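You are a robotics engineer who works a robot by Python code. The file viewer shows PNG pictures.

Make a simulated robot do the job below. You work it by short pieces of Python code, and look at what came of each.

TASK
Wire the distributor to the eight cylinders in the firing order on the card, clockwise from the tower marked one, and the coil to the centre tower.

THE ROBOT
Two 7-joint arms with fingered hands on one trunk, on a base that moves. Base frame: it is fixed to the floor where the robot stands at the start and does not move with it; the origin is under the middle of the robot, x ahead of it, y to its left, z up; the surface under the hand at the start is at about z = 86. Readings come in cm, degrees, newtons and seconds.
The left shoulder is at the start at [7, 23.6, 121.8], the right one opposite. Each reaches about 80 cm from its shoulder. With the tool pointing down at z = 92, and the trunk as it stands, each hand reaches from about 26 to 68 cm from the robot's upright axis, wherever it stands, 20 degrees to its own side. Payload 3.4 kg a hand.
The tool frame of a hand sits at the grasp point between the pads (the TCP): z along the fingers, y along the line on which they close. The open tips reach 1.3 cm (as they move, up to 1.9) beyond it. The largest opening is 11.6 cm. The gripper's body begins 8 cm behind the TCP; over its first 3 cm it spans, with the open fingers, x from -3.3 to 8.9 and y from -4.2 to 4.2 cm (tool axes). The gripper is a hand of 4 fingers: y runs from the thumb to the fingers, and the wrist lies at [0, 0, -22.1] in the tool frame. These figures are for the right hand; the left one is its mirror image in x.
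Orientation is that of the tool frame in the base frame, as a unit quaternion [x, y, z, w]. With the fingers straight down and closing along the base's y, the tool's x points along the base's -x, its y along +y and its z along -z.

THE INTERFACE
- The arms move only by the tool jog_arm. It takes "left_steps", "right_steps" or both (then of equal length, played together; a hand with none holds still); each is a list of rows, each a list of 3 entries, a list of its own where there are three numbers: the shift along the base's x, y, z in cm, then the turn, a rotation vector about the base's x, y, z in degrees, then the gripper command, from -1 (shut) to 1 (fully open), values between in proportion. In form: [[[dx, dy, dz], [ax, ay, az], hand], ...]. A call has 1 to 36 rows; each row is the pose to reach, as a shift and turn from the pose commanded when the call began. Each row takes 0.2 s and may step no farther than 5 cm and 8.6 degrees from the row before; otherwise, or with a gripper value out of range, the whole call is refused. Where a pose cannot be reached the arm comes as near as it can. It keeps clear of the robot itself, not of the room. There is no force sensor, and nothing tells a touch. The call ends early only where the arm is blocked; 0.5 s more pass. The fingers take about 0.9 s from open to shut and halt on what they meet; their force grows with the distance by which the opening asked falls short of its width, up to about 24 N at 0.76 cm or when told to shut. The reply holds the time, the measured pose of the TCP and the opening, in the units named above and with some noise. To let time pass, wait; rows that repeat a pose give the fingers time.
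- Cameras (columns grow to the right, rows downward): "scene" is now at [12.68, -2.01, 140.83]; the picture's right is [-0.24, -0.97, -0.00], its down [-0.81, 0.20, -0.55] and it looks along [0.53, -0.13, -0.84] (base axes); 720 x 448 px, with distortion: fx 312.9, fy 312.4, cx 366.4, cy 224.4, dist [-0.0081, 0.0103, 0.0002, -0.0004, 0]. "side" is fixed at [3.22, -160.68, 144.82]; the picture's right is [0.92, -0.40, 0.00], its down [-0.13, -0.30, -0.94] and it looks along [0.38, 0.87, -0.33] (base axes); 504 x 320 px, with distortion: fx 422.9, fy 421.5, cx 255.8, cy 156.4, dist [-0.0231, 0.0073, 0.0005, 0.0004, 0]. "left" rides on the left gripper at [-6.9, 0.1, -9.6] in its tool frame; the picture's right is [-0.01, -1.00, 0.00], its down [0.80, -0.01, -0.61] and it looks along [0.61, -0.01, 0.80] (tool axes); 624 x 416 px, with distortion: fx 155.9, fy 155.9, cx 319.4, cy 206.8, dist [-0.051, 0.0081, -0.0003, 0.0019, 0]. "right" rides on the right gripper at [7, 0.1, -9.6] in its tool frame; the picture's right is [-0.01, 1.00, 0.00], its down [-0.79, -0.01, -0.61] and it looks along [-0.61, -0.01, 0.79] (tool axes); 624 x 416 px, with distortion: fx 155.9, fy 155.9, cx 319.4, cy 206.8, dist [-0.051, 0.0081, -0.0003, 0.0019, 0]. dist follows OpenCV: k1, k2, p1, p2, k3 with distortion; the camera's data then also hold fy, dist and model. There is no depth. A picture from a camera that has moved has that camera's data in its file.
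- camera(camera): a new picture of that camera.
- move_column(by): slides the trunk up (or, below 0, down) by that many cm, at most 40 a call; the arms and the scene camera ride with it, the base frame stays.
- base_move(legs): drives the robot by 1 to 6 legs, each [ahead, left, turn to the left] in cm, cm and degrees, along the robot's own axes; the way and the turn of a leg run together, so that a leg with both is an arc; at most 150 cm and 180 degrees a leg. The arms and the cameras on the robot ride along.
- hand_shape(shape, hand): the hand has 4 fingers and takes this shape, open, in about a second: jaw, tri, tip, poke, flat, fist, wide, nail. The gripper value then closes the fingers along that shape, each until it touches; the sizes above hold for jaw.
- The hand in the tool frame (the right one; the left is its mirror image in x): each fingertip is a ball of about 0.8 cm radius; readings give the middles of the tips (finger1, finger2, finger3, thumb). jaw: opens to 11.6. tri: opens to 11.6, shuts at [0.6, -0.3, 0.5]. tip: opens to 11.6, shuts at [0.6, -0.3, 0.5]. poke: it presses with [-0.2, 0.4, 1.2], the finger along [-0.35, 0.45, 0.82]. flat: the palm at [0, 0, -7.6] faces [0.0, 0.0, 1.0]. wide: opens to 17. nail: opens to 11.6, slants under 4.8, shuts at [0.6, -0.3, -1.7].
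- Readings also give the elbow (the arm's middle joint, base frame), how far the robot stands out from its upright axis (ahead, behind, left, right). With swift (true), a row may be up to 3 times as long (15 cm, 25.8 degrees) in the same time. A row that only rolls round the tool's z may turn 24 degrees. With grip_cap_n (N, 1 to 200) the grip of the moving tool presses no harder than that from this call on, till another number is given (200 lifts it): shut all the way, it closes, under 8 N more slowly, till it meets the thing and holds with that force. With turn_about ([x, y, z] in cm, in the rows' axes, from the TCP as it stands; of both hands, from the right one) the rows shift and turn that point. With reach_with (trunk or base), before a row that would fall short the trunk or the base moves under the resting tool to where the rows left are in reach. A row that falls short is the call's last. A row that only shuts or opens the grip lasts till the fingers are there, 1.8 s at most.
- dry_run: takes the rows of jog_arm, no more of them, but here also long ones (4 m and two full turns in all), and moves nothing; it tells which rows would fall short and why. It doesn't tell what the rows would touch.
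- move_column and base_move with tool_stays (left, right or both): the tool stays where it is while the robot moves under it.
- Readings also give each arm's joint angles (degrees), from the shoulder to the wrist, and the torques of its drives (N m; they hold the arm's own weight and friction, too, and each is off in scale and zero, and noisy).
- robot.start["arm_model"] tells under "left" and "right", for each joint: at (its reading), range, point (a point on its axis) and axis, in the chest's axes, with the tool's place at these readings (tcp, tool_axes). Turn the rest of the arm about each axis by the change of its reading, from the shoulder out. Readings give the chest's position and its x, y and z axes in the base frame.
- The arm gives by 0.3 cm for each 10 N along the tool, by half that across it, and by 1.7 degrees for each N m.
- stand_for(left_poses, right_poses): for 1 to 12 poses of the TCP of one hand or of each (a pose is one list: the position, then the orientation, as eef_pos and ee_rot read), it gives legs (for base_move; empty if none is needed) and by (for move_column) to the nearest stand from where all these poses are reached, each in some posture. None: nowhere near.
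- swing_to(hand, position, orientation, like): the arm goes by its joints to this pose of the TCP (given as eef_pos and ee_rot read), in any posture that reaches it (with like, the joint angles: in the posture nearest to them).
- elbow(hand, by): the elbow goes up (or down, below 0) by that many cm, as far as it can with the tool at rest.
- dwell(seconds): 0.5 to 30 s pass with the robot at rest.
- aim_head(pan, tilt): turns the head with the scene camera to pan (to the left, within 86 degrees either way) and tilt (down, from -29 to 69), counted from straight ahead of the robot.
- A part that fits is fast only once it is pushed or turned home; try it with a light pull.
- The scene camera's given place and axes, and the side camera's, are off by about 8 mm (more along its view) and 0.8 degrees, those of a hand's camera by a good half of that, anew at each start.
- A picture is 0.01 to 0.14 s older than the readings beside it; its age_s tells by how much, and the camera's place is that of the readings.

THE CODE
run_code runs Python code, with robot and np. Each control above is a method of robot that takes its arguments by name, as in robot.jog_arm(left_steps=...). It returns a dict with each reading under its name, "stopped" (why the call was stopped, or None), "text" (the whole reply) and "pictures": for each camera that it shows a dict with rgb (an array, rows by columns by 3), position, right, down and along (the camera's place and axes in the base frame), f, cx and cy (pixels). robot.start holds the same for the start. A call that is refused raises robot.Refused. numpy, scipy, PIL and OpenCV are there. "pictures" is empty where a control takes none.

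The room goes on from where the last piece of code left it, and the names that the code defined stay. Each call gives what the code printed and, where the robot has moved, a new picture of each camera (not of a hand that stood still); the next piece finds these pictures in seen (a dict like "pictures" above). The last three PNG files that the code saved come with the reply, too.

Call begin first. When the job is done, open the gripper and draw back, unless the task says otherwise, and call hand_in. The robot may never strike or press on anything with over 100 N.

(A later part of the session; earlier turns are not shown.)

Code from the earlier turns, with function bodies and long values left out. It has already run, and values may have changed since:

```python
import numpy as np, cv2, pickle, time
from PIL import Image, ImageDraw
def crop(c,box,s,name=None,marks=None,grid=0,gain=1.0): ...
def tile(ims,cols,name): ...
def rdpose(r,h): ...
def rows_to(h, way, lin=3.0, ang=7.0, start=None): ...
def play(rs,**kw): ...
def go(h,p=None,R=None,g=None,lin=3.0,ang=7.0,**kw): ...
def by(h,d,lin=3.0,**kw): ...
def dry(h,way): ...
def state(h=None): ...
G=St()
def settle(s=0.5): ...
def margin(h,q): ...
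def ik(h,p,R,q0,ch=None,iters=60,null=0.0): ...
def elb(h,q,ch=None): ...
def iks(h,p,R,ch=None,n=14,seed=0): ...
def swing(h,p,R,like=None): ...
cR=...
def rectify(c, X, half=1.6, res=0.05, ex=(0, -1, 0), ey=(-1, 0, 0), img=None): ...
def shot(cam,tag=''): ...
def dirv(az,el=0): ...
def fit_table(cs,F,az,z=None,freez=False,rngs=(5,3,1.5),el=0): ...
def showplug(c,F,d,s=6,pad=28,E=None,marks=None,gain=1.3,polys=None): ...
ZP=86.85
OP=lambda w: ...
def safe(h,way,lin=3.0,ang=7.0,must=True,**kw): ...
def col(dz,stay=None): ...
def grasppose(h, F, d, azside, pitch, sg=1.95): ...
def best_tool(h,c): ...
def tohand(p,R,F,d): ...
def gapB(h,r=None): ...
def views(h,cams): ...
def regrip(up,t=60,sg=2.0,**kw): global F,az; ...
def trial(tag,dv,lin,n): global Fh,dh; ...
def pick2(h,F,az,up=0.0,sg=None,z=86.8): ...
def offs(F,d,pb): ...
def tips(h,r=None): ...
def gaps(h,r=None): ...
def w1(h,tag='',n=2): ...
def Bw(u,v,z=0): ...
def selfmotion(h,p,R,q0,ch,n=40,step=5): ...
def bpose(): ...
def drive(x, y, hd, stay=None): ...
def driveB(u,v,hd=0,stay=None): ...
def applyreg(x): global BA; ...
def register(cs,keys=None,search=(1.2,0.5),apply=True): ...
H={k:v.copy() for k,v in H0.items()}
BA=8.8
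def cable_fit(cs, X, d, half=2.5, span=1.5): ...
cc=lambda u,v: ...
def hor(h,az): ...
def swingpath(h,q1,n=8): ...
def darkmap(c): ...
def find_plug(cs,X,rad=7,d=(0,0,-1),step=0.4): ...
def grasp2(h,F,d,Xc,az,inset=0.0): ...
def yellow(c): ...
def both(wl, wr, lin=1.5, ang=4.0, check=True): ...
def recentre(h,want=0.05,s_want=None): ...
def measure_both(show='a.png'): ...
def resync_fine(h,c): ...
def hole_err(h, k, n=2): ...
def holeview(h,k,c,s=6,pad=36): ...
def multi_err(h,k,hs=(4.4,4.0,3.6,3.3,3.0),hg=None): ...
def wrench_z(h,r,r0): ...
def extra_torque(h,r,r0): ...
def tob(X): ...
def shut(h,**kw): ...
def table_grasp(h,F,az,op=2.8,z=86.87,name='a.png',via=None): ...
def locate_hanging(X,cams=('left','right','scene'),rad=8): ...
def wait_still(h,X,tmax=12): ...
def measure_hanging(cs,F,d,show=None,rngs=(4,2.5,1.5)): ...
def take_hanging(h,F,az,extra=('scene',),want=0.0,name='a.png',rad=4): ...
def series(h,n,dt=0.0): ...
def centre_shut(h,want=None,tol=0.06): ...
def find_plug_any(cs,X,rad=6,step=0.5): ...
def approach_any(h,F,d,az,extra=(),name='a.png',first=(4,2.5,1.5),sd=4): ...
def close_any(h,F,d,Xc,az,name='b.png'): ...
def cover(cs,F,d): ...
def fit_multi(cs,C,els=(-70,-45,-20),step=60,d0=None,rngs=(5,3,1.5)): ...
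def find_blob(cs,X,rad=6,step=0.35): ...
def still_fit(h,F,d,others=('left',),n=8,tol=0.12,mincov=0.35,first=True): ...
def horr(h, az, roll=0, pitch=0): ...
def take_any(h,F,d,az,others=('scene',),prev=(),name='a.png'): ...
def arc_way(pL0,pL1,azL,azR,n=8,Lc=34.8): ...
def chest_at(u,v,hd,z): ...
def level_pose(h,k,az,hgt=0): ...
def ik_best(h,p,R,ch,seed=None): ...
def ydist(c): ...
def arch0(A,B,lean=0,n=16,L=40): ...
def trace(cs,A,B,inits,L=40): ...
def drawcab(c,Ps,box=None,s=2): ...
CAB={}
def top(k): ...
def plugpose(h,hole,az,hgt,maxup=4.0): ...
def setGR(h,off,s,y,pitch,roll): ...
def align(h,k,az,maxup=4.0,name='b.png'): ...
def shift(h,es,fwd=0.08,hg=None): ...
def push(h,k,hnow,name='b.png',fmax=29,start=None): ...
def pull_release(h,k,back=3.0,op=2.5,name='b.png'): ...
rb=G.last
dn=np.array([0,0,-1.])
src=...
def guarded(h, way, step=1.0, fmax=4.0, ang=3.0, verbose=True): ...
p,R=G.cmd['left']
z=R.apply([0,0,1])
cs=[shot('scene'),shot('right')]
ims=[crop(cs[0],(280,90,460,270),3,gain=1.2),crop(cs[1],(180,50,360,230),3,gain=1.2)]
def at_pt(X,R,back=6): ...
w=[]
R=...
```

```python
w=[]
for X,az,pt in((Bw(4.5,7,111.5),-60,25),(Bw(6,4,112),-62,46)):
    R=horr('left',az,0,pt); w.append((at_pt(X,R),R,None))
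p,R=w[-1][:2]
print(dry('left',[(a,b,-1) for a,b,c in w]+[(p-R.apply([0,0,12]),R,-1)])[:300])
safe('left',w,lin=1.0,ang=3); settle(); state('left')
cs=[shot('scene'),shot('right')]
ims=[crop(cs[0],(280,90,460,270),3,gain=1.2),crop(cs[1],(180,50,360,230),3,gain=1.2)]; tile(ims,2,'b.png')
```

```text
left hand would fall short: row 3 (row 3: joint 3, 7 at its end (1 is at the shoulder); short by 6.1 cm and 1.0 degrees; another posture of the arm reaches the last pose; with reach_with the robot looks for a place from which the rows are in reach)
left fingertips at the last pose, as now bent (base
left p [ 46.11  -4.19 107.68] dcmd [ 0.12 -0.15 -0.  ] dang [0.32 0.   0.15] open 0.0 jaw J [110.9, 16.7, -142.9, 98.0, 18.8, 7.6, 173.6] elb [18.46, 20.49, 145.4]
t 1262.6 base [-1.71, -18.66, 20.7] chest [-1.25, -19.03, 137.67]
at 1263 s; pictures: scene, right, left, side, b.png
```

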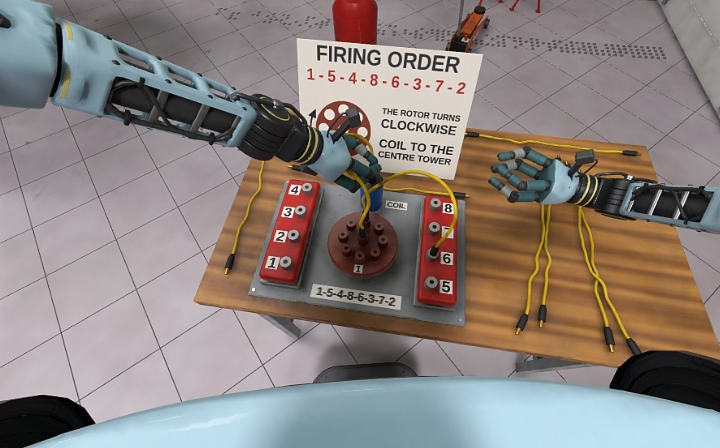

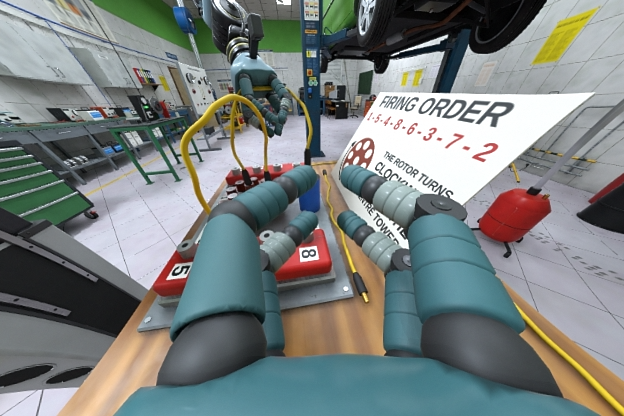

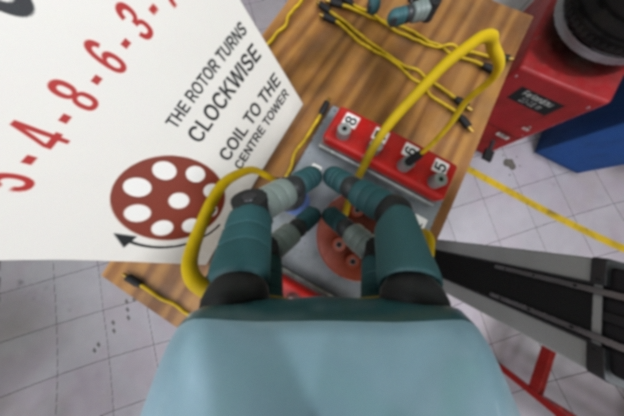

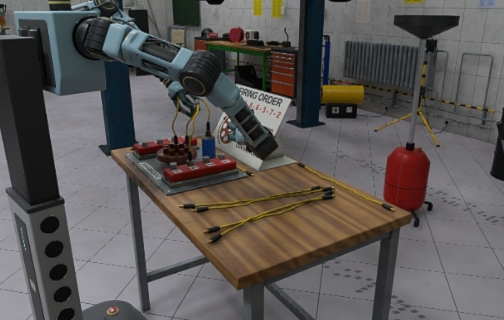

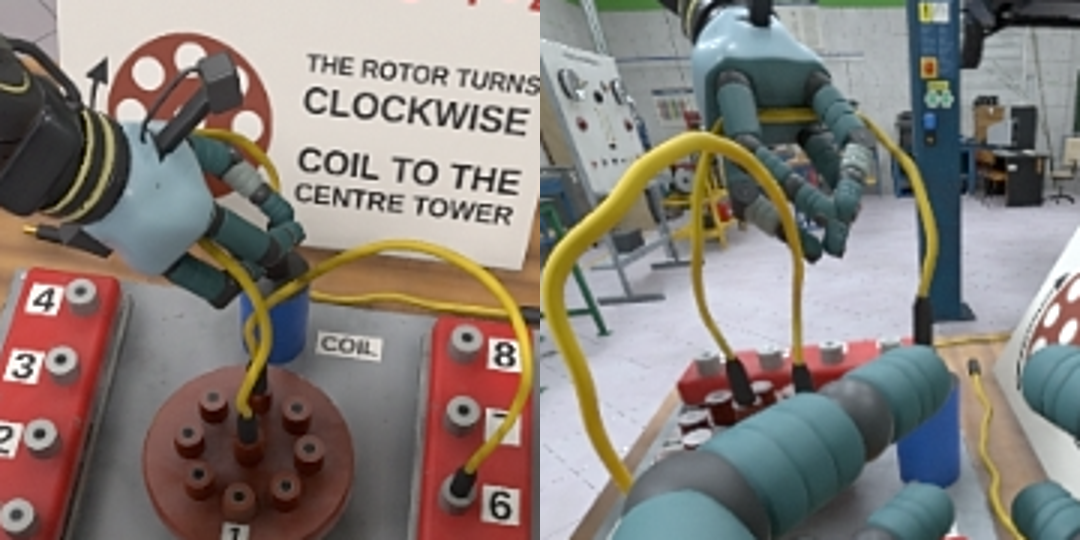

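```python
p,R=G.cmd['left']
for az,pt in((-62,46),(-52,46),(-45,46),(-52,40)):
    R2=horr('left',az,0,pt); print(az,pt,dry('left',[(p-R.apply([0,0,3]),R2,-1),(p-R.apply([0,0,11]),R2,-1)])[:120])
col(6,'both'); state('left')
for az,pt in((-62,46),(-52,46),(-45,46),(-52,40)):
    R2=horr('left',az,0,pt); print(az,pt,dry('left',[(p-R.apply([0,0,3]),R2,-1),(p-R.apply([0,0,11]),R2,-1)])[:120])
```

```text
-62 46 left hand would fall short: row 2 (row 2: joint 3, 7 at its end (1 is at the shoulder); short by 5.2 cm and 1.0 degrees;
-52 46 left hand would fall short: row 2 (row 2: joint 3 at its end (1 is at the shoulder); short by 3.8 cm and 0.0 degrees; an
-45 46 every row is in reach
left fingertips at the last pose, as now bent (base frame): [[43.2, 1.6, 116.6], [41.0, 3.2, 114.0
-52 40 every row is in reach
left fingertips at the last pose, as now bent (base frame): [[43.1, 1.5, 116.8], [41.3, 3.1, 113.9
left p [ 46.01  -4.16 107.86] dcmd [ 0.02 -0.12  0.18] dang [0.32 0.   0.15] open 0.0 jaw J [99.8, 16.9, -140.3, 91.8, 18.2, 5.7, 167.3] elb [19.33, 21.2, 145.49]
t 1264.2 base [-1.71, -18.66, 20.7] chest [-1.16, -18.92, 143.2]
-62 46 left hand would fall short: row 2 (row 2: joint 3, 7 at its end (1 is at the shoulder); short by 1.2 cm and 1.0 degrees;
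-52 46 every row is in reach
left fingertips at the last pose, as now bent (base frame): [[43.2, 1.4, 116.6], [41.2, 3.3, 114.0
-45 46 every row is in reach
left fingertips at the last pose, as now bent (base frame): [[43.2, 1.6, 116.6], [41.0, 3.2, 114.0
-52 40 every row is in reach
left fingertips at the last pose, as now bent (base frame): [[43.1, 1.5, 116.8], [41.3, 3.1, 113.9
at 1264 s; pictures: scene, side
```

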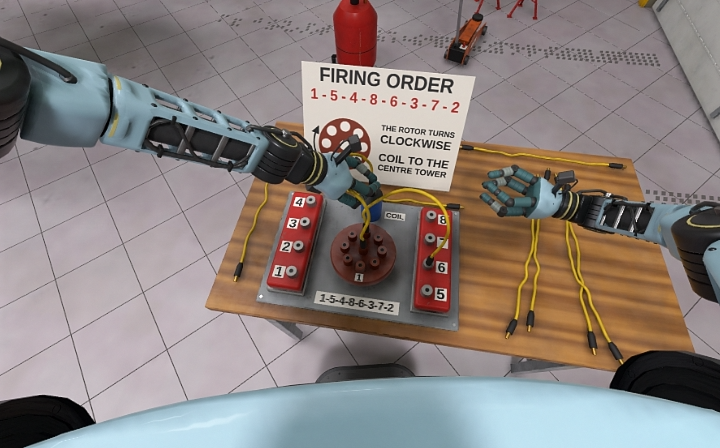

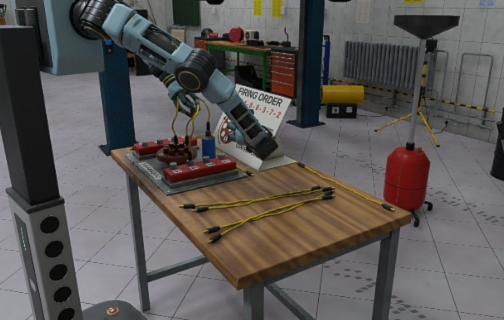

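```python
R2=horr('left',-55,0,47)
guarded('left',[(p-R.apply([0,0,2]),R2,None),(p-R.apply([0,0,6]),R2,None)],1.0,4.5); cs=[shot('scene'),shot('right')]
ims=[crop(cs[0],(280,90,460,270),3,gain=1.2),crop(cs[1],(180,50,360,230),3,gain=1.2)]; tile(ims,2,'b.png')
```

```text
guard ok [1.0, 2.6, 2.4, 1.5, 2.6, 0.7]
at 1270 s; pictures: scene, left, side, b.png
```

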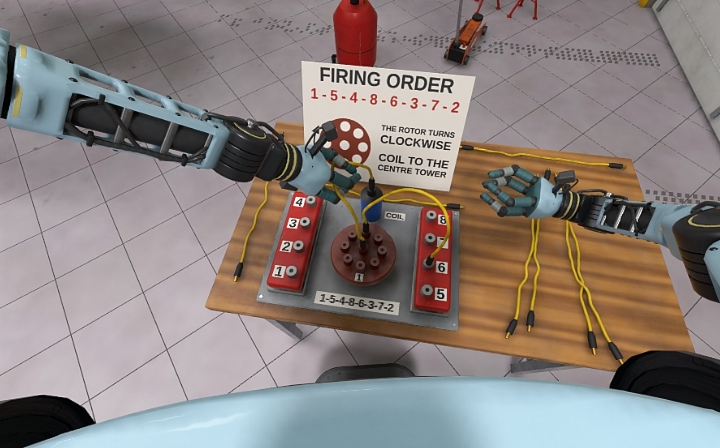

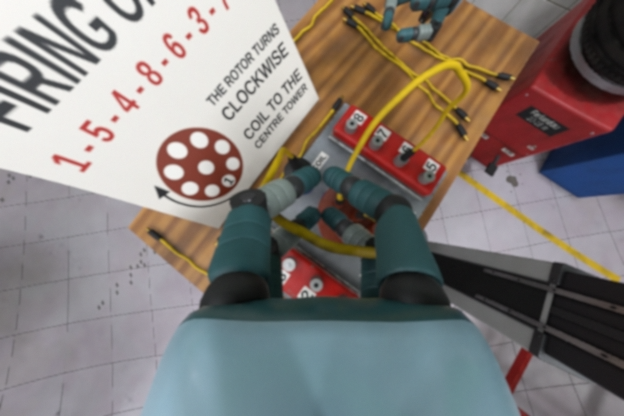

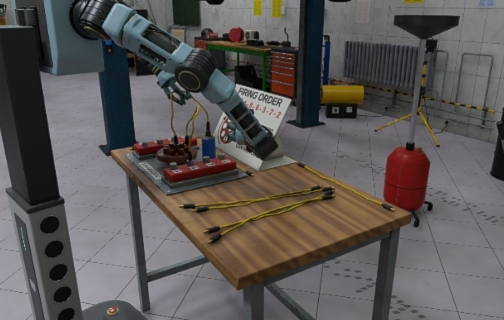

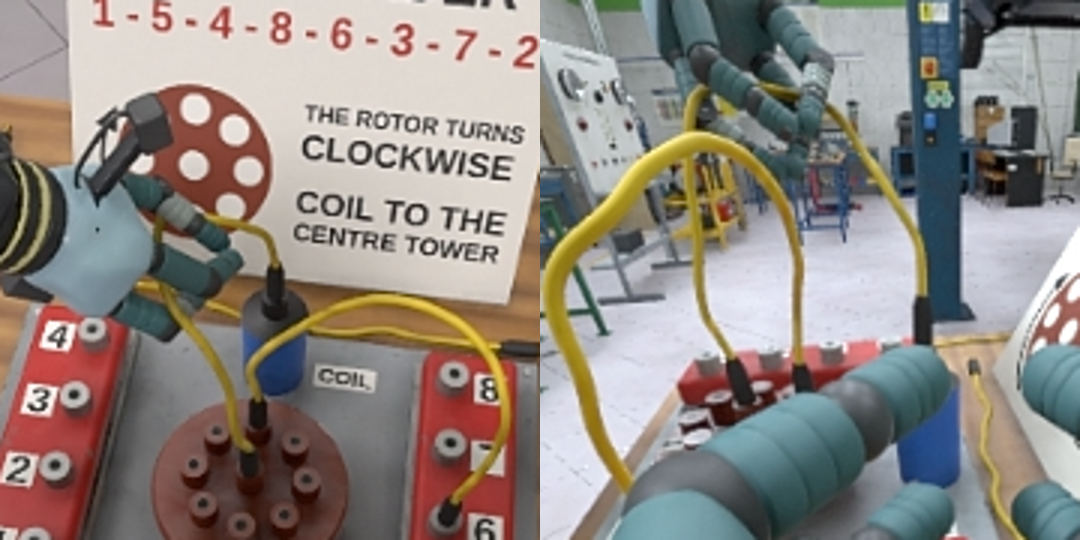

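```python
guarded('left',[(p-R.apply([0,0,9]),R2,None)],0.4,5); cs=[shot('scene'),shot('right')]
ims=[crop(cs[0],(280,90,460,270),3,gain=1.2),crop(cs[1],(180,50,360,230),3,gain=1.2)]; tile(ims,2,'b.png'); print(tips('left'))
```

```text
guard ok [2.8, 2.3, 0.6, 0.5, 1.3, 3.8, 4.5]
[[-1.88  0.89  0.44]
 [ 1.9   0.75  0.52]
 [ 1.89 -0.74  0.43]
 [-1.82 -0.8   0.49]]
at 1275 s; pictures: scene, right, left, side, b.png
```

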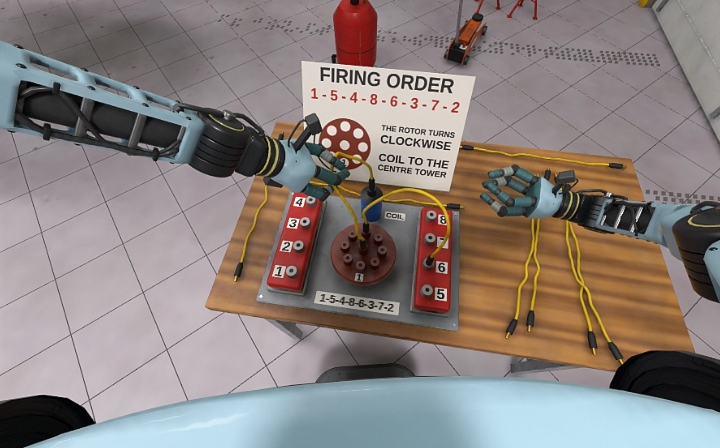

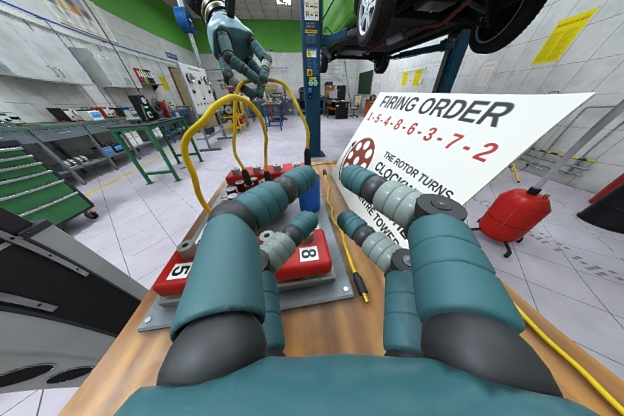

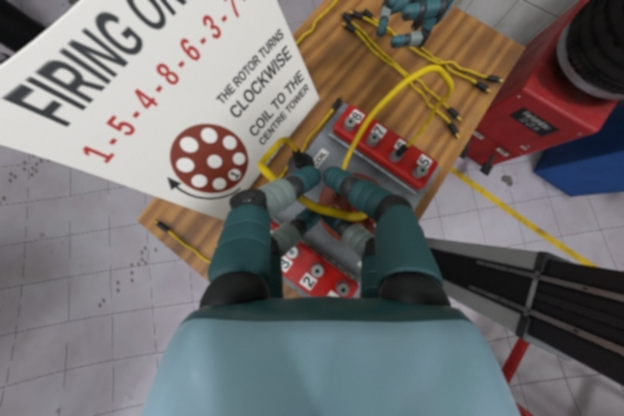

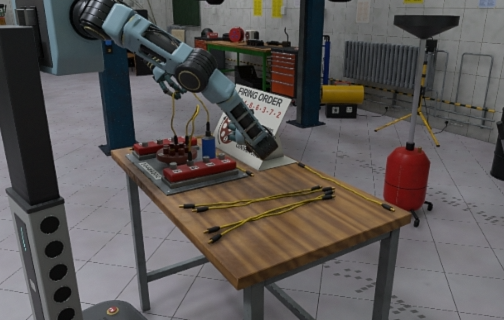

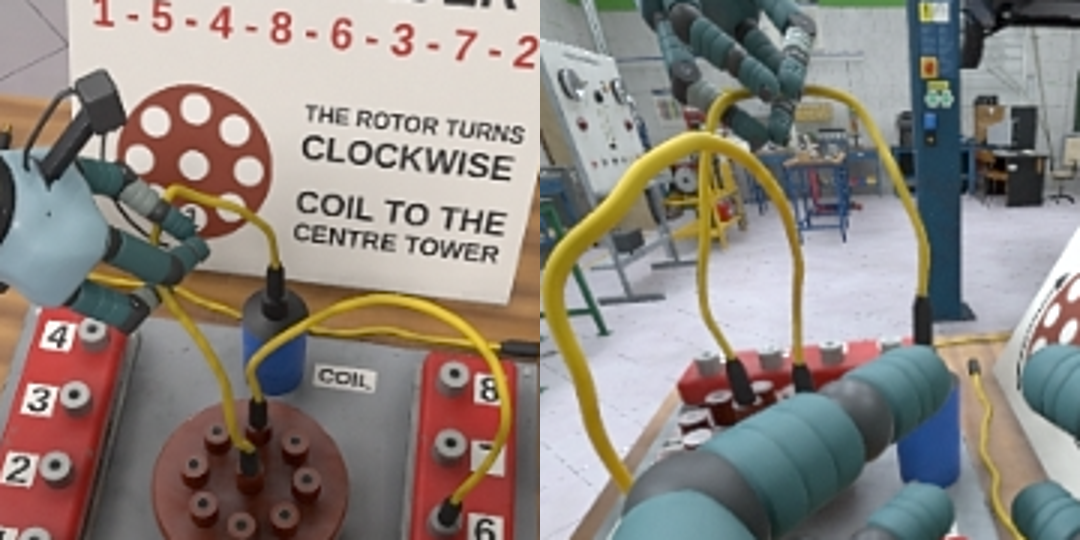

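```python
p,R=G.cmd['left']; sh=Bw(2,-5.5,0)-Bw(0,0,0)+[0,0,1.0]
ok=guarded('left',[(p+sh,None,None)],1.0,5)
p,R=G.cmd['left']
if ok: ok=guarded('left',[(p-R.apply([0,0,6])+[0,0,0.5],None,None)],0.6,5)
settle(1.5); cs=[shot('scene'),shot('left'),shot('right')]
for n,(a,b,ls) in dict(i=('T0','coil',(0,30))).items():
    P,cost=trace(cs,top(a),top(b),[arch0(top(a),top(b),l) for l in ls]); CAB[n]=P; print(n,cost,np.array([tob(x) for x in P]).round().astype(int).tolist())
tile([drawcab(c,list(CAB.values())) for c in cs],3,'a.png'); state()
```

```text
guard ok [1.8, 1.7, 1.0, 0.8, 1.2]
guard ok [0.7, 0.7, 1.7, 1.1, 3.5, 2.4, 3.9, 0.8, 0.8, 1.5]
i 3.6625989394757124 [[0, 0, 99], [-1, 0, 102], [-1, 0, 104], [0, 0, 107], [0, 0, 109], [1, 0, 111], [2, -1, 114], [4, -1, 116], [6, 0, 117], [8, 0, 117], [11, 1, 116], [12, 1, 114], [13, 1, 112], [14, 0, 110], [14, 0, 107], [14, 0, 105], [14, 0, 102]]
left p [ 42.43  -1.84 119.5 ] dcmd [ 0.2  -0.63 -0.55] dang [-0.6  -0.74  0.31] open 0.0 jaw J [126.7, 24.0, -146.6, 115.6, 29.5, 1.0, 171.1] elb [13.56, 22.45, 156.61]
right p [ 54.7  -28.89 106.01] dcmd [-0.12 -0.12 -0.25] dang [0.12 0.23 0.17] open 1.5 jaw J [53.3, 46.0, -118.8, 38.8, 37.6, 87.5, 126.7] elb [34.64, -49.53, 129.63]
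t 1290.2 base [-1.71, -18.66, 20.7] chest [-1.17, -18.92, 143.2]
at 1290 s; pictures: scene, left, side, a.png
```

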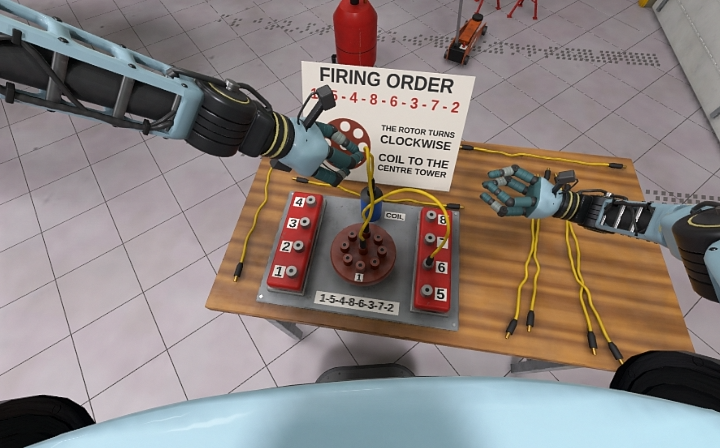

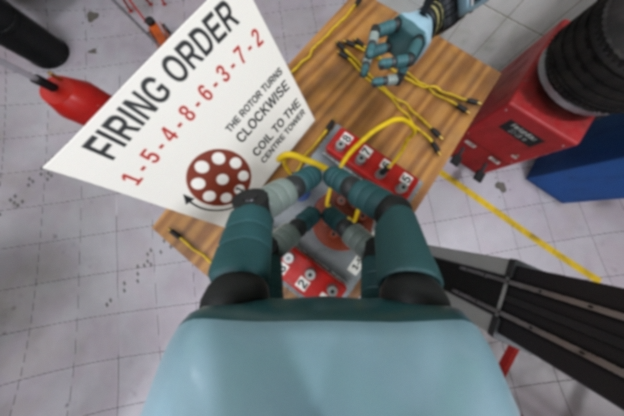

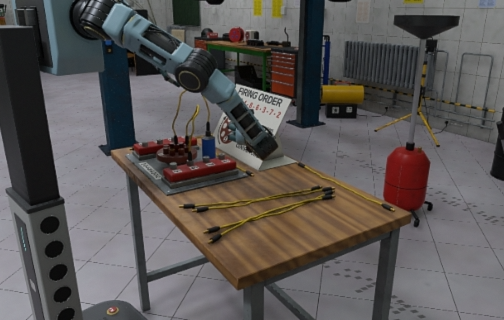

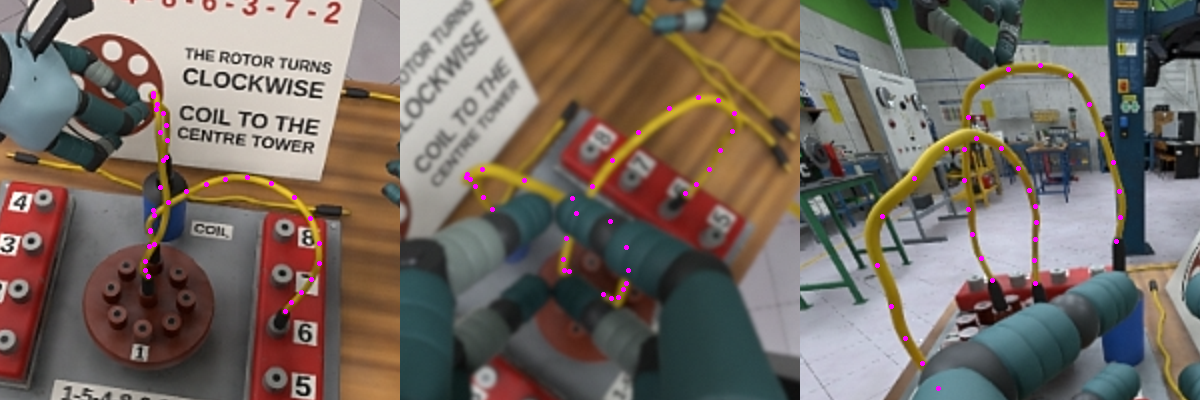

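```python
resync_fine('left',shot('left'))
safe('left',[(Bw(0,14,124),horr('left',-50,0,35),None),(Bw(-6,22,120),horr('left',-35,0,10),None)],lin=2,ang=4); state('left')
p,R=G.cmd['right']
safe('right',[(Bw(14,-32,106),horr('right',60,0,25),OP(8))],lin=2,ang=4); settle(); state('right')
def bview(c,u,v,half,res,z=86.6,marks=None):
    X=Bw(u,v,z); im=Image.fromarray(rectify(c,X,half,res,ex=-dirv(BA+90),ey=-dirv(BA))); d=ImageDraw.Draw(im); hx,hy=(half,half) if np.isscalar(half) else half
    for vv in np.arange(np.ceil((v-hx)/5)*5,v+hx,5):
        for uu in np.arange(np.ceil((u-hy)/5)*5,u+hy,5):
            x=(hx-(vv-v))/res; y=(hy-(uu-u))/res; d.line([x-2,y,x+2,y],fill=(0,255,255)); d.line([x,y-2,x,y+2],fill=(0,255,255))
        d.text((x+2,2),'%g'%vv,fill=(0,255,255))
    for uu in np.arange(np.ceil((u-hy)/5)*5,u+hy,5): d.text((2,(hy-(uu-u))/res-5),'%g'%uu,fill=(0,255,255))
    return im
cR=shot('right'); cS=shot('scene')
bview(cR,20,-22,(15,12),0.04).save('a.png'); bview(cS,14,-22,(58,34),0.1).save('b.png')
```

```text
NOT REACHABLE: left hand would fall short: row 1, 2 (row 1: joint 3, 7 at its end (1 is at the shoulder); short by 12.9 cm and 11.0 degrees; another posture of the arm reaches the last pose; with reach_with the robot looks for a place from which the rows are in reach)
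Traceback (most recent call last):
  File "code139", line 2, in <module>
    safe('left',[(Bw(0,14,124),horr('left',-50,0,35),None),(Bw(-6,22,120),horr('left',-35,0,10),None)],lin=2,ang=4); state('left')
    ~~~~^^^^^^^^^^^^^^^^^^^^^^^^^^^^^^^^^^^^^^^^^^^^^^^^^^^^^^^^^^^^^^^^^^^^^^^^^^^^^^^^^^^^^^^^^^^^^^^^^^^^^^^^^^^
RuntimeError: not reachable
at 1290 s; pictures: scene, side
```

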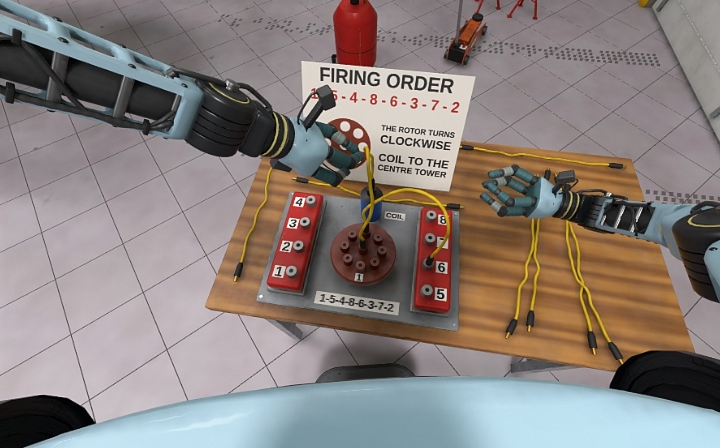

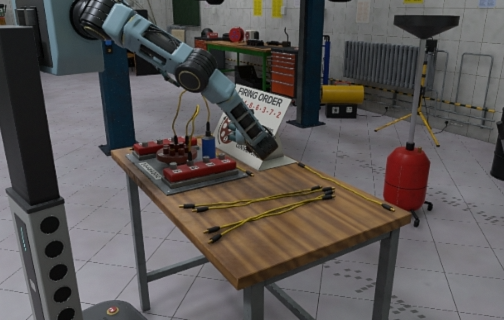

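```python
p,R=G.cmd['left']
for w in ([(Bw(3,8,122),horr('left',-45,25,35),None),(Bw(-2,18,120),horr('left',-35,25,10),None),(Bw(-4,22,118),horr('left',-30,0,0),None)],
          [(Bw(3,7,121),horr('left',-35,10,30),None),(Bw(-2,18,119),horr('left',-30,10,0),None)]):
    t=dry('left',[(a,b,-1) for a,b,c in w]); print(t[:200])
    if t.startswith('every'): safe('left',w,lin=2,ang=4); break
state('left')
safe('right',[(Bw(14,-32,106),horr('right',60,0,25),OP(8))],lin=2,ang=4); settle(); state('right')
src='''
def bview(c,u,v,half,res,z=86.6,marks=None):
    X=Bw(u,v,z); im=Image.fromarray(rectify(c,X,half,res,ex=-dirv(BA+90),ey=-dirv(BA))); d=ImageDraw.Draw(im); hx,hy=(half,half) if np.isscalar(half) else half
    for vv in np.arange(np.ceil((v-hx)/5)*5,v+hx,5):
        for uu in np.arange(np.ceil((u-hy)/5)*5,u+hy,5):
            x=(hx-(vv-v))/res; y=(hy-(uu-u))/res; d.line([x-2,y,x+2,y],fill=(0,255,255)); d.line([x,y-2,x,y+2],fill=(0,255,255))
        d.text((x+2,2),'%g'%vv,fill=(0,255,255))
    for uu in np.arange(np.ceil((u-hy)/5)*5,u+hy,5): d.text((2,(hy-(uu-u))/res-5),'%g'%uu,fill=(0,255,255))
    return im
'''
open('lib34.py','w').write(src); exec(src)
cR=shot('right'); cS=shot('scene')
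bview(cR,20,-22,(15,12),0.04).save('a.png'); bview(cS,14,-22,(58,34),0.1).save('b.png')
```

```text
left hand would fall short: row 2 (row 2: the arm can't take that pose from this posture; short by 3.4 cm and 8.0 degrees; another posture of the arm reaches the last pose; with reach_with the robot l
every row is in reach
left fingertips at the last pose, as now bent (base frame): [[34.1, 12.3, 121.0], [34.3, 12.9, 117.3], [33.7, 11.5, 117.0], [33.5, 10.8, 120.7]]
left p [ 33.35  12.14 119.08] dcmd [-0.09  0.23  0.08] dang [ 0.6   0.55 -0.27] open 0.0 jaw J [-31.1, 44.0, -2.5, 124.2, -39.0, 18.2, 152.8] elb [-17.5, 20.72, 124.38]
t 1294.2 base [-1.71, -18.66, 20.7] chest [-1.41, -18.92, 143.24]
right p [ 56.78 -35.19 105.93] dcmd [-0.12 -0.13 -0.07] dang [0.14 0.26 0.13] open 7.96 jaw J [73.1, 74.0, -124.9, 79.3, 26.8, 42.6, 130.5] elb [30.67, -59.31, 138.9]
t 1297.5 base [-1.71, -18.66, 20.7] chest [-1.42, -18.96, 143.24]
at 1297 s; pictures: scene, right, left, side, a.png, b.png
```

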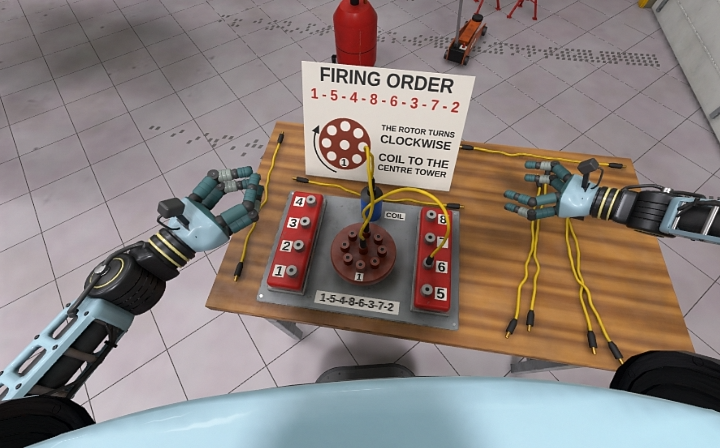

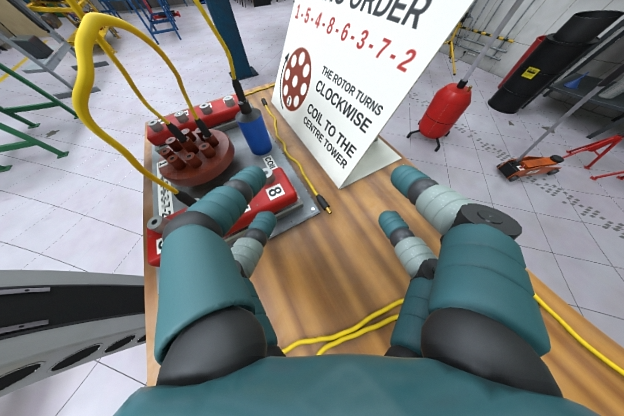

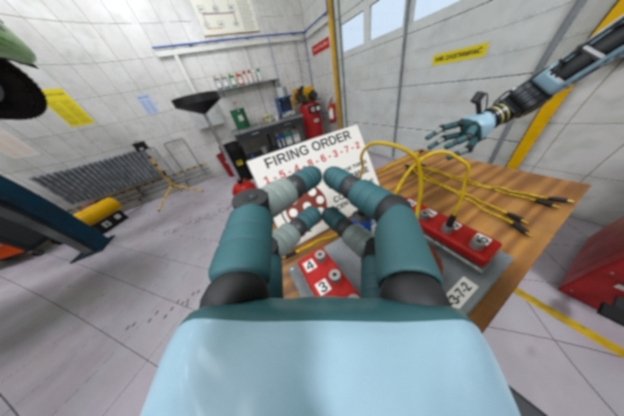

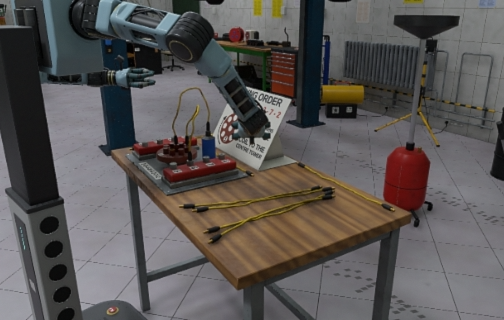

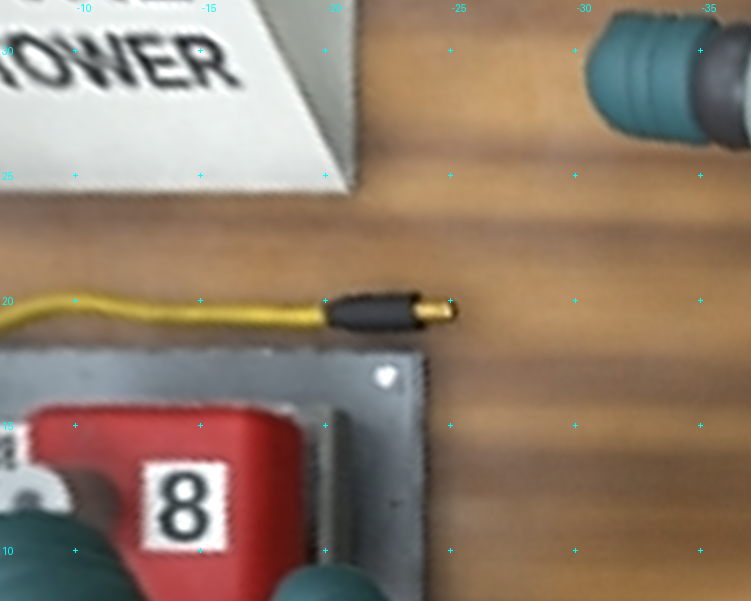

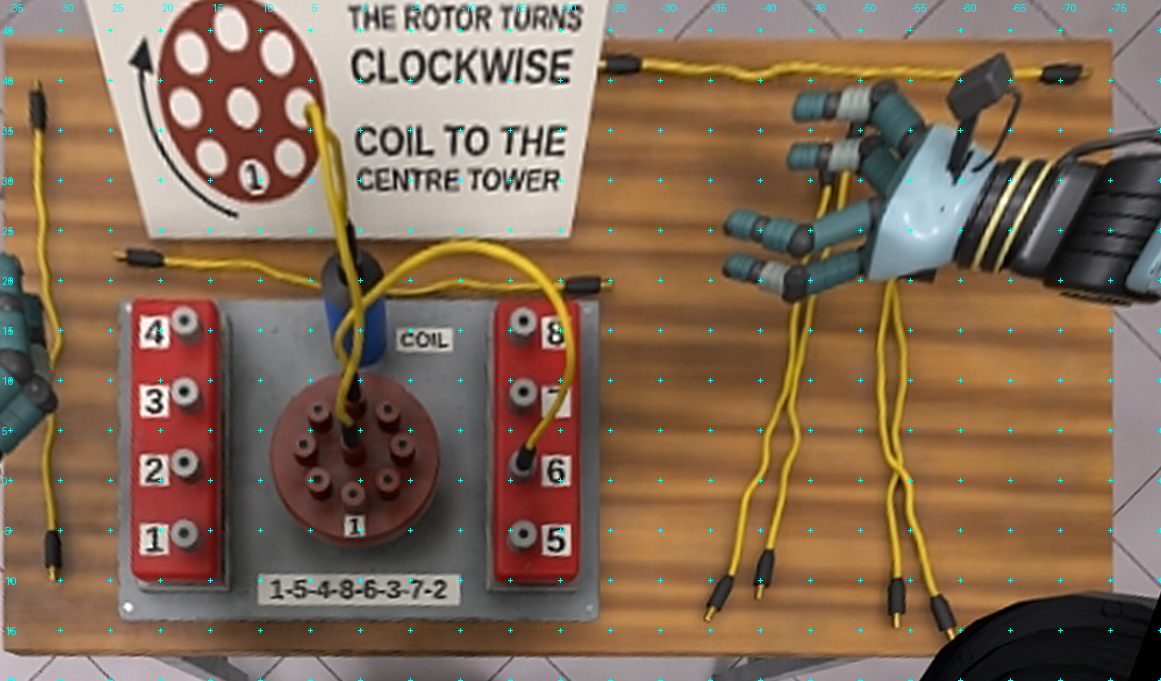

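```python
safe('left',[(Bw(2,32,126),hor('left',-20),OP(6))],lin=3,ang=5)
p,R=G.cmd['left']; q,e=ik('left',p,R,np.array([60,50,-100,110,110,50,30.]),null=0.5); print(q,e); print(np.array([tob(x) for x in swingpath('left',q,6)]))
FM=Bw(19.5,-23.7,ZP); p,R=pick2('right',FM,BA-90,up=10,sg=-4.65)
ch=chest_at(-41,-8,12,128)
for q in iks('right',p,R,ch): print(q,margin('right',q).min(),tob(elb('right',q,ch)))
state('right')
```

```text
[ 57.35  92.99 -92.21 117.86  68.74  31.21  94.09] 7.253373026716103e-06
[[  1.77  32.22 126.28]
 [  3.17  25.97 127.21]
 [  3.46  22.14 127.63]
 [  3.34  21.06 127.47]
 [  3.17  22.65 126.99]
 [  2.85  26.53 126.5 ]
 [  2.    32.   126.  ]]
[  75.58   46.56  -83.3    72.8   -98.2    83.51 -141.88] 30.122503607470975 [ -5.95 -42.8  123.25]
[ 73.33  46.32 -79.71  72.77  79.74 -84.91  37.89] 30.08746545212675 [ -6.06 -42.76 122.61]
[  48.67  -14.59   34.6    72.75  -36.34 -108.23  -16.26] 6.765524160900014 [ -9.34 -19.81 112.12]
[107.56 -18.66 137.86  72.77  56.92  58.22 154.88] 4.336345616619351 [ -5.63 -17.33 134.08]
right p [ 56.8  -35.19 105.96] dcmd [-0.1  -0.13 -0.04] dang [0.14 0.26 0.13] open 7.96 jaw J [69.8, 74.5, -120.6, 79.1, 24.7, 42.4, 131.8] elb [30.32, -59.4, 138.65]
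t 1299.3 base [-1.71, -18.66, 20.7] chest [-1.36, -18.91, 143.31]
at 1299 s; pictures: scene, left, side
```

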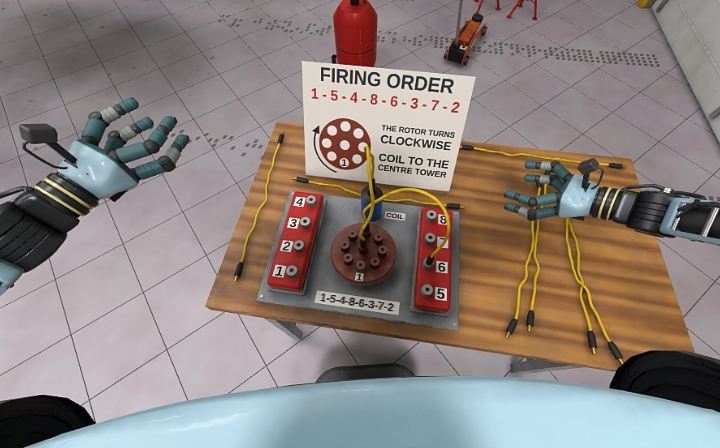

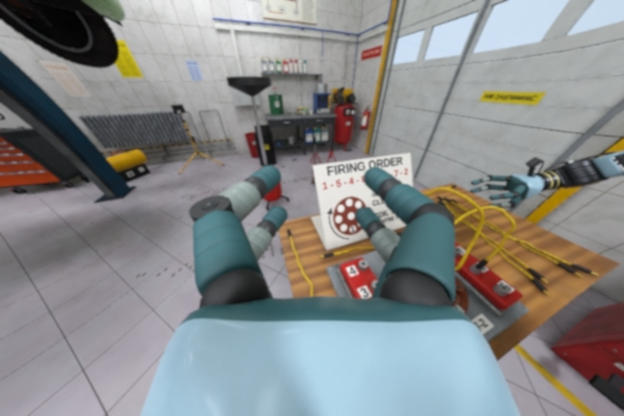

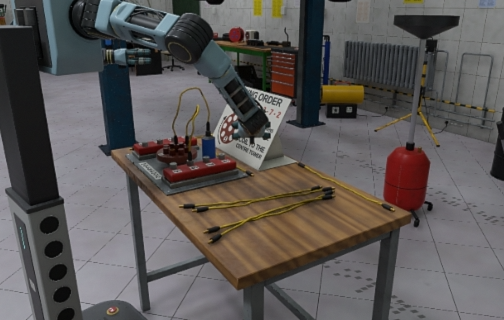

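```python
p,R=G.cmd['left']; q,e=ik('left',p,R,np.array([60,50,-100,110,110,50,30.]),null=0.5); swing('left',p,R,like=q)
safe('right',[(Bw(12,-42,120),horr('right',60,0,25),OP(3))],lin=3)
col(-10)
pv,Rv=pick2('right',Bw(15,-36,ZP),BA-90,up=18,sg=-4.65)
q,e=ik('right',pv,Rv,np.array([73,46,-80,73,80,-85,38.]),null=0.3); print(q,e); print(np.array([tob(x) for x in swingpath('right',q,8)])); state()
```

```text
[ 72.42  69.47 -77.6   85.69  84.3  -85.5   27.74] 1.674263967078945e-08
[[ 11.7  -41.9  110.21]
 [ 19.65 -43.02 113.75]
 [ 25.57 -45.27 116.25]
 [ 29.23 -47.79 116.83]
 [ 30.59 -49.52 115.29]
 [ 29.65 -49.54 112.15]
 [ 26.5  -47.44 108.54]
 [ 21.43 -43.51 105.85]
 [ 15.   -38.75 105.28]]
left p [ 35.22  26.4  116.06] dcmd [-0.03  0.04  0.06] dang [ 0.01  0.08 -0.  ] open 5.99 jaw J [33.6, 94.1, -69.1, 118.4, 70.1, 32.5, 94.0] elb [-11.87, 31.81, 133.25]
right p [ 56.43 -45.29 110.02] dcmd [-0.03 -0.05  0.02] dang [0.23 0.13 0.15] open 2.94 jaw J [87.5, 99.1, -112.5, 86.4, -11.9, 55.3, 166.1] elb [21.48, -64.64, 131.85]
t 1306.0 base [-1.71, -18.66, 20.7] chest [-1.47, -18.92, 133.1]
at 1306 s; pictures: scene, right, left, side
```

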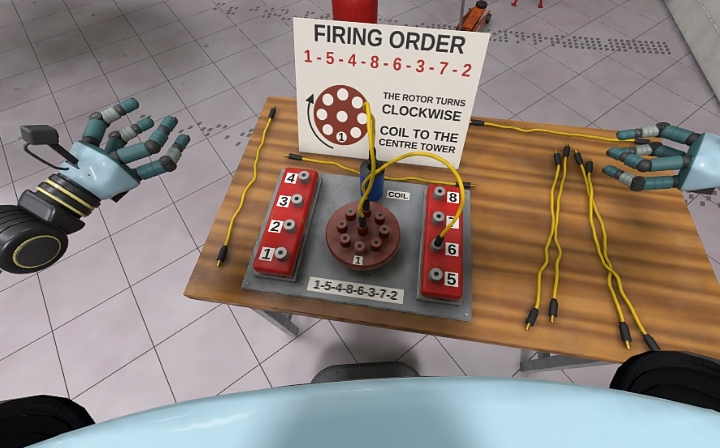

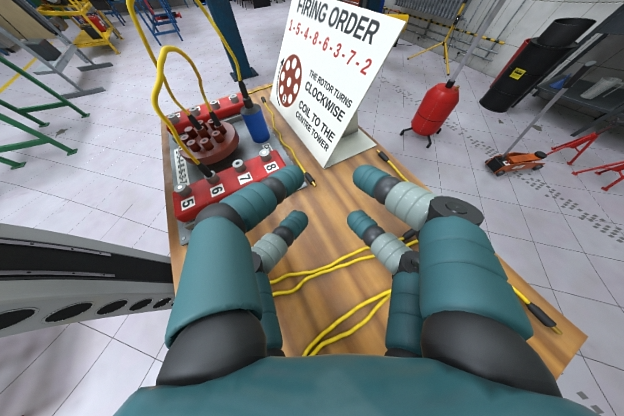

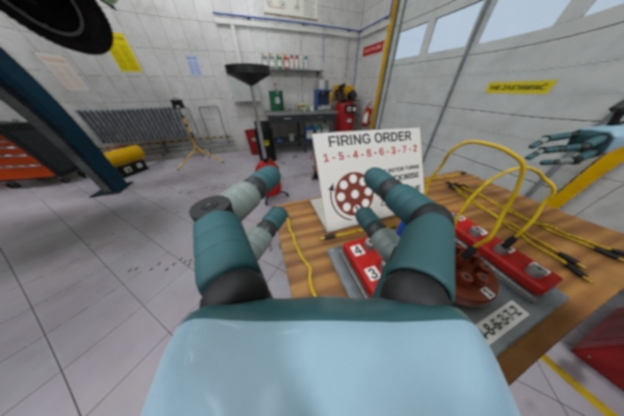

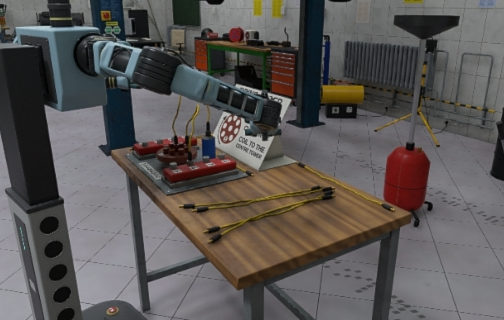

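```python
swing('right',pv,Rv,like=q); col(-5)
p,R=pick2('right',FM,BA-90,up=5,sg=-4.65)
safe('right',[(p+[0,0,6],R,OP(2.0)),(p,R,None)],lin=2); settle()
c=shot('right'); FM,azM,el,E,q=fit_table([c],FM,BA-90,rngs=(7,4,2,1.5)); print(tob(FM),azM-BA,q)
tile([showplug(c,FM,dirv(azM),6,40,E=E[0]),bview(c,20,-23,(7,7),0.03)],2,'a.png'); state('right')
```

```text
[ 19.47 -23.97  86.85] -87.79912966395304 (112, 0.18)
right p [ 61.54 -28.67  92.36] dcmd [0.05 0.06 0.08] dang [-0.16 -0.01 -0.04] open 2.04 jaw J [65.8, 44.8, -76.2, 69.1, 75.2, -80.5, 35.5] elb [37.96, -47.4, 120.27]
t 1314.0 base [-1.71, -18.66, 20.7] chest [-1.44, -18.84, 128.26]
at 1314 s; pictures: scene, right, left, side, a.png
```

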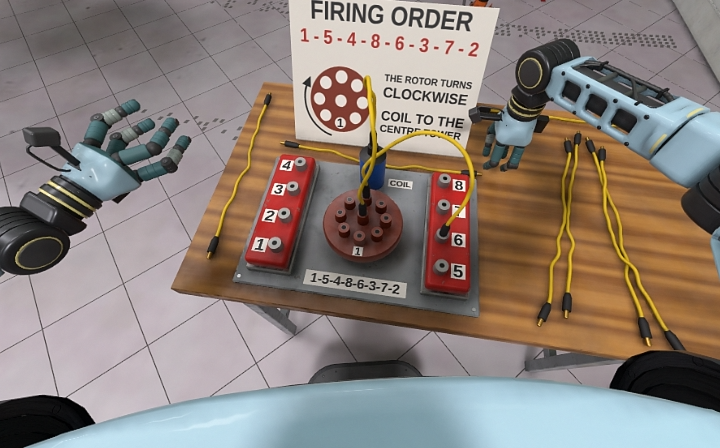

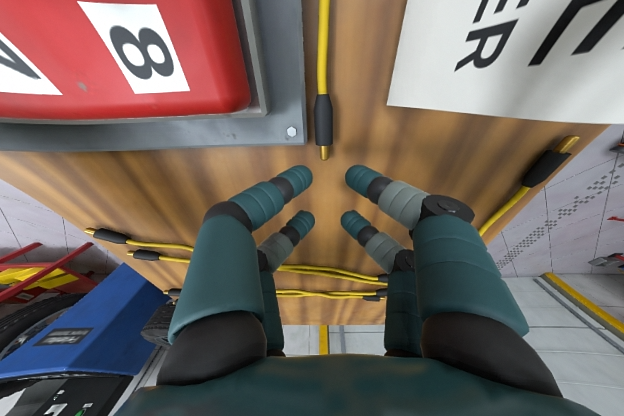

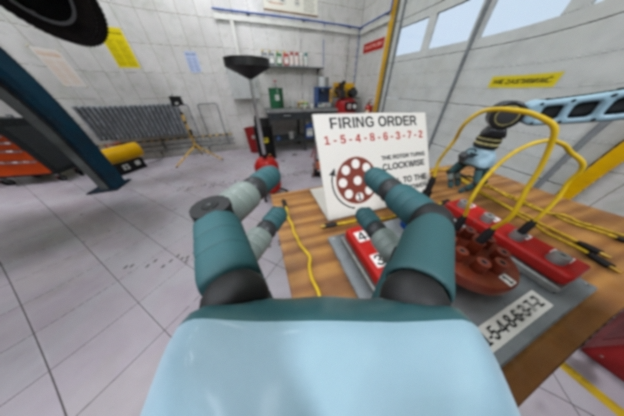

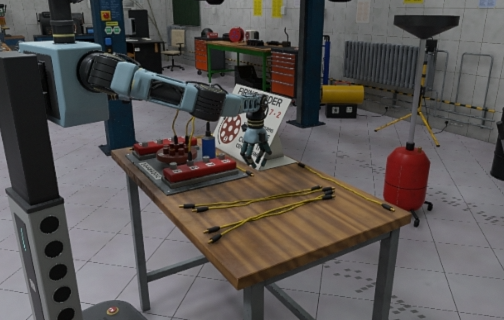

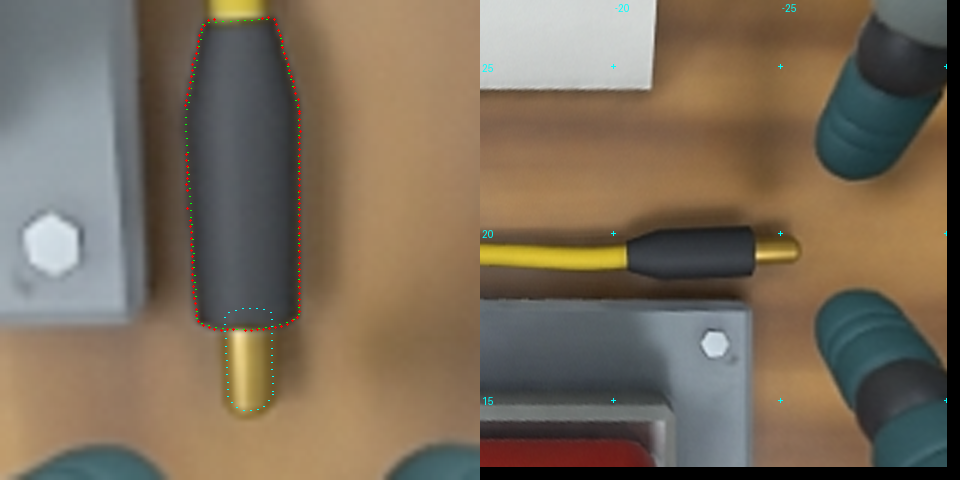

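```python
p,R=pick2('right',FM,azM,up=1.2,sg=-4.72,z=86.93); go('right',p,R,OP(1.4),lin=1); settle()
c=shot('right'); pt,Rt=best_tool('right',c); e=pt-p; print(e)
p,R=pick2('right',FM,azM,up=0,sg=-4.72,z=86.93); r0=G.last; go('right',p-e*0.8,R,lin=0.3); print(wrench_z('right',G.last,r0))
go('right',g=OP(0.0)); settle(); print(gaps('right'),tips('right'))
c1=shot('right')
by('right',Bw(0.3,-3,0)-Bw(0,0,0)+[0,0,0.15],lin=0.5); c2=shot('right'); print(gaps('right'))
tile([crop(c,(270,110,380,240),4) for c in(c1,c2)],2,'a.png')
```

```text
[ 0.21 -0.05  0.08]
[-0.1  -0.76  1.05]
(1.01, 1.5) [[ 1.9   0.99  0.59]
 [-1.9   0.55  0.25]
 [-1.81 -0.46  0.38]
 [ 1.93 -0.51  0.38]]
(1.01, 0.65)
at 1321 s; pictures: scene, right, left, side, a.png
```

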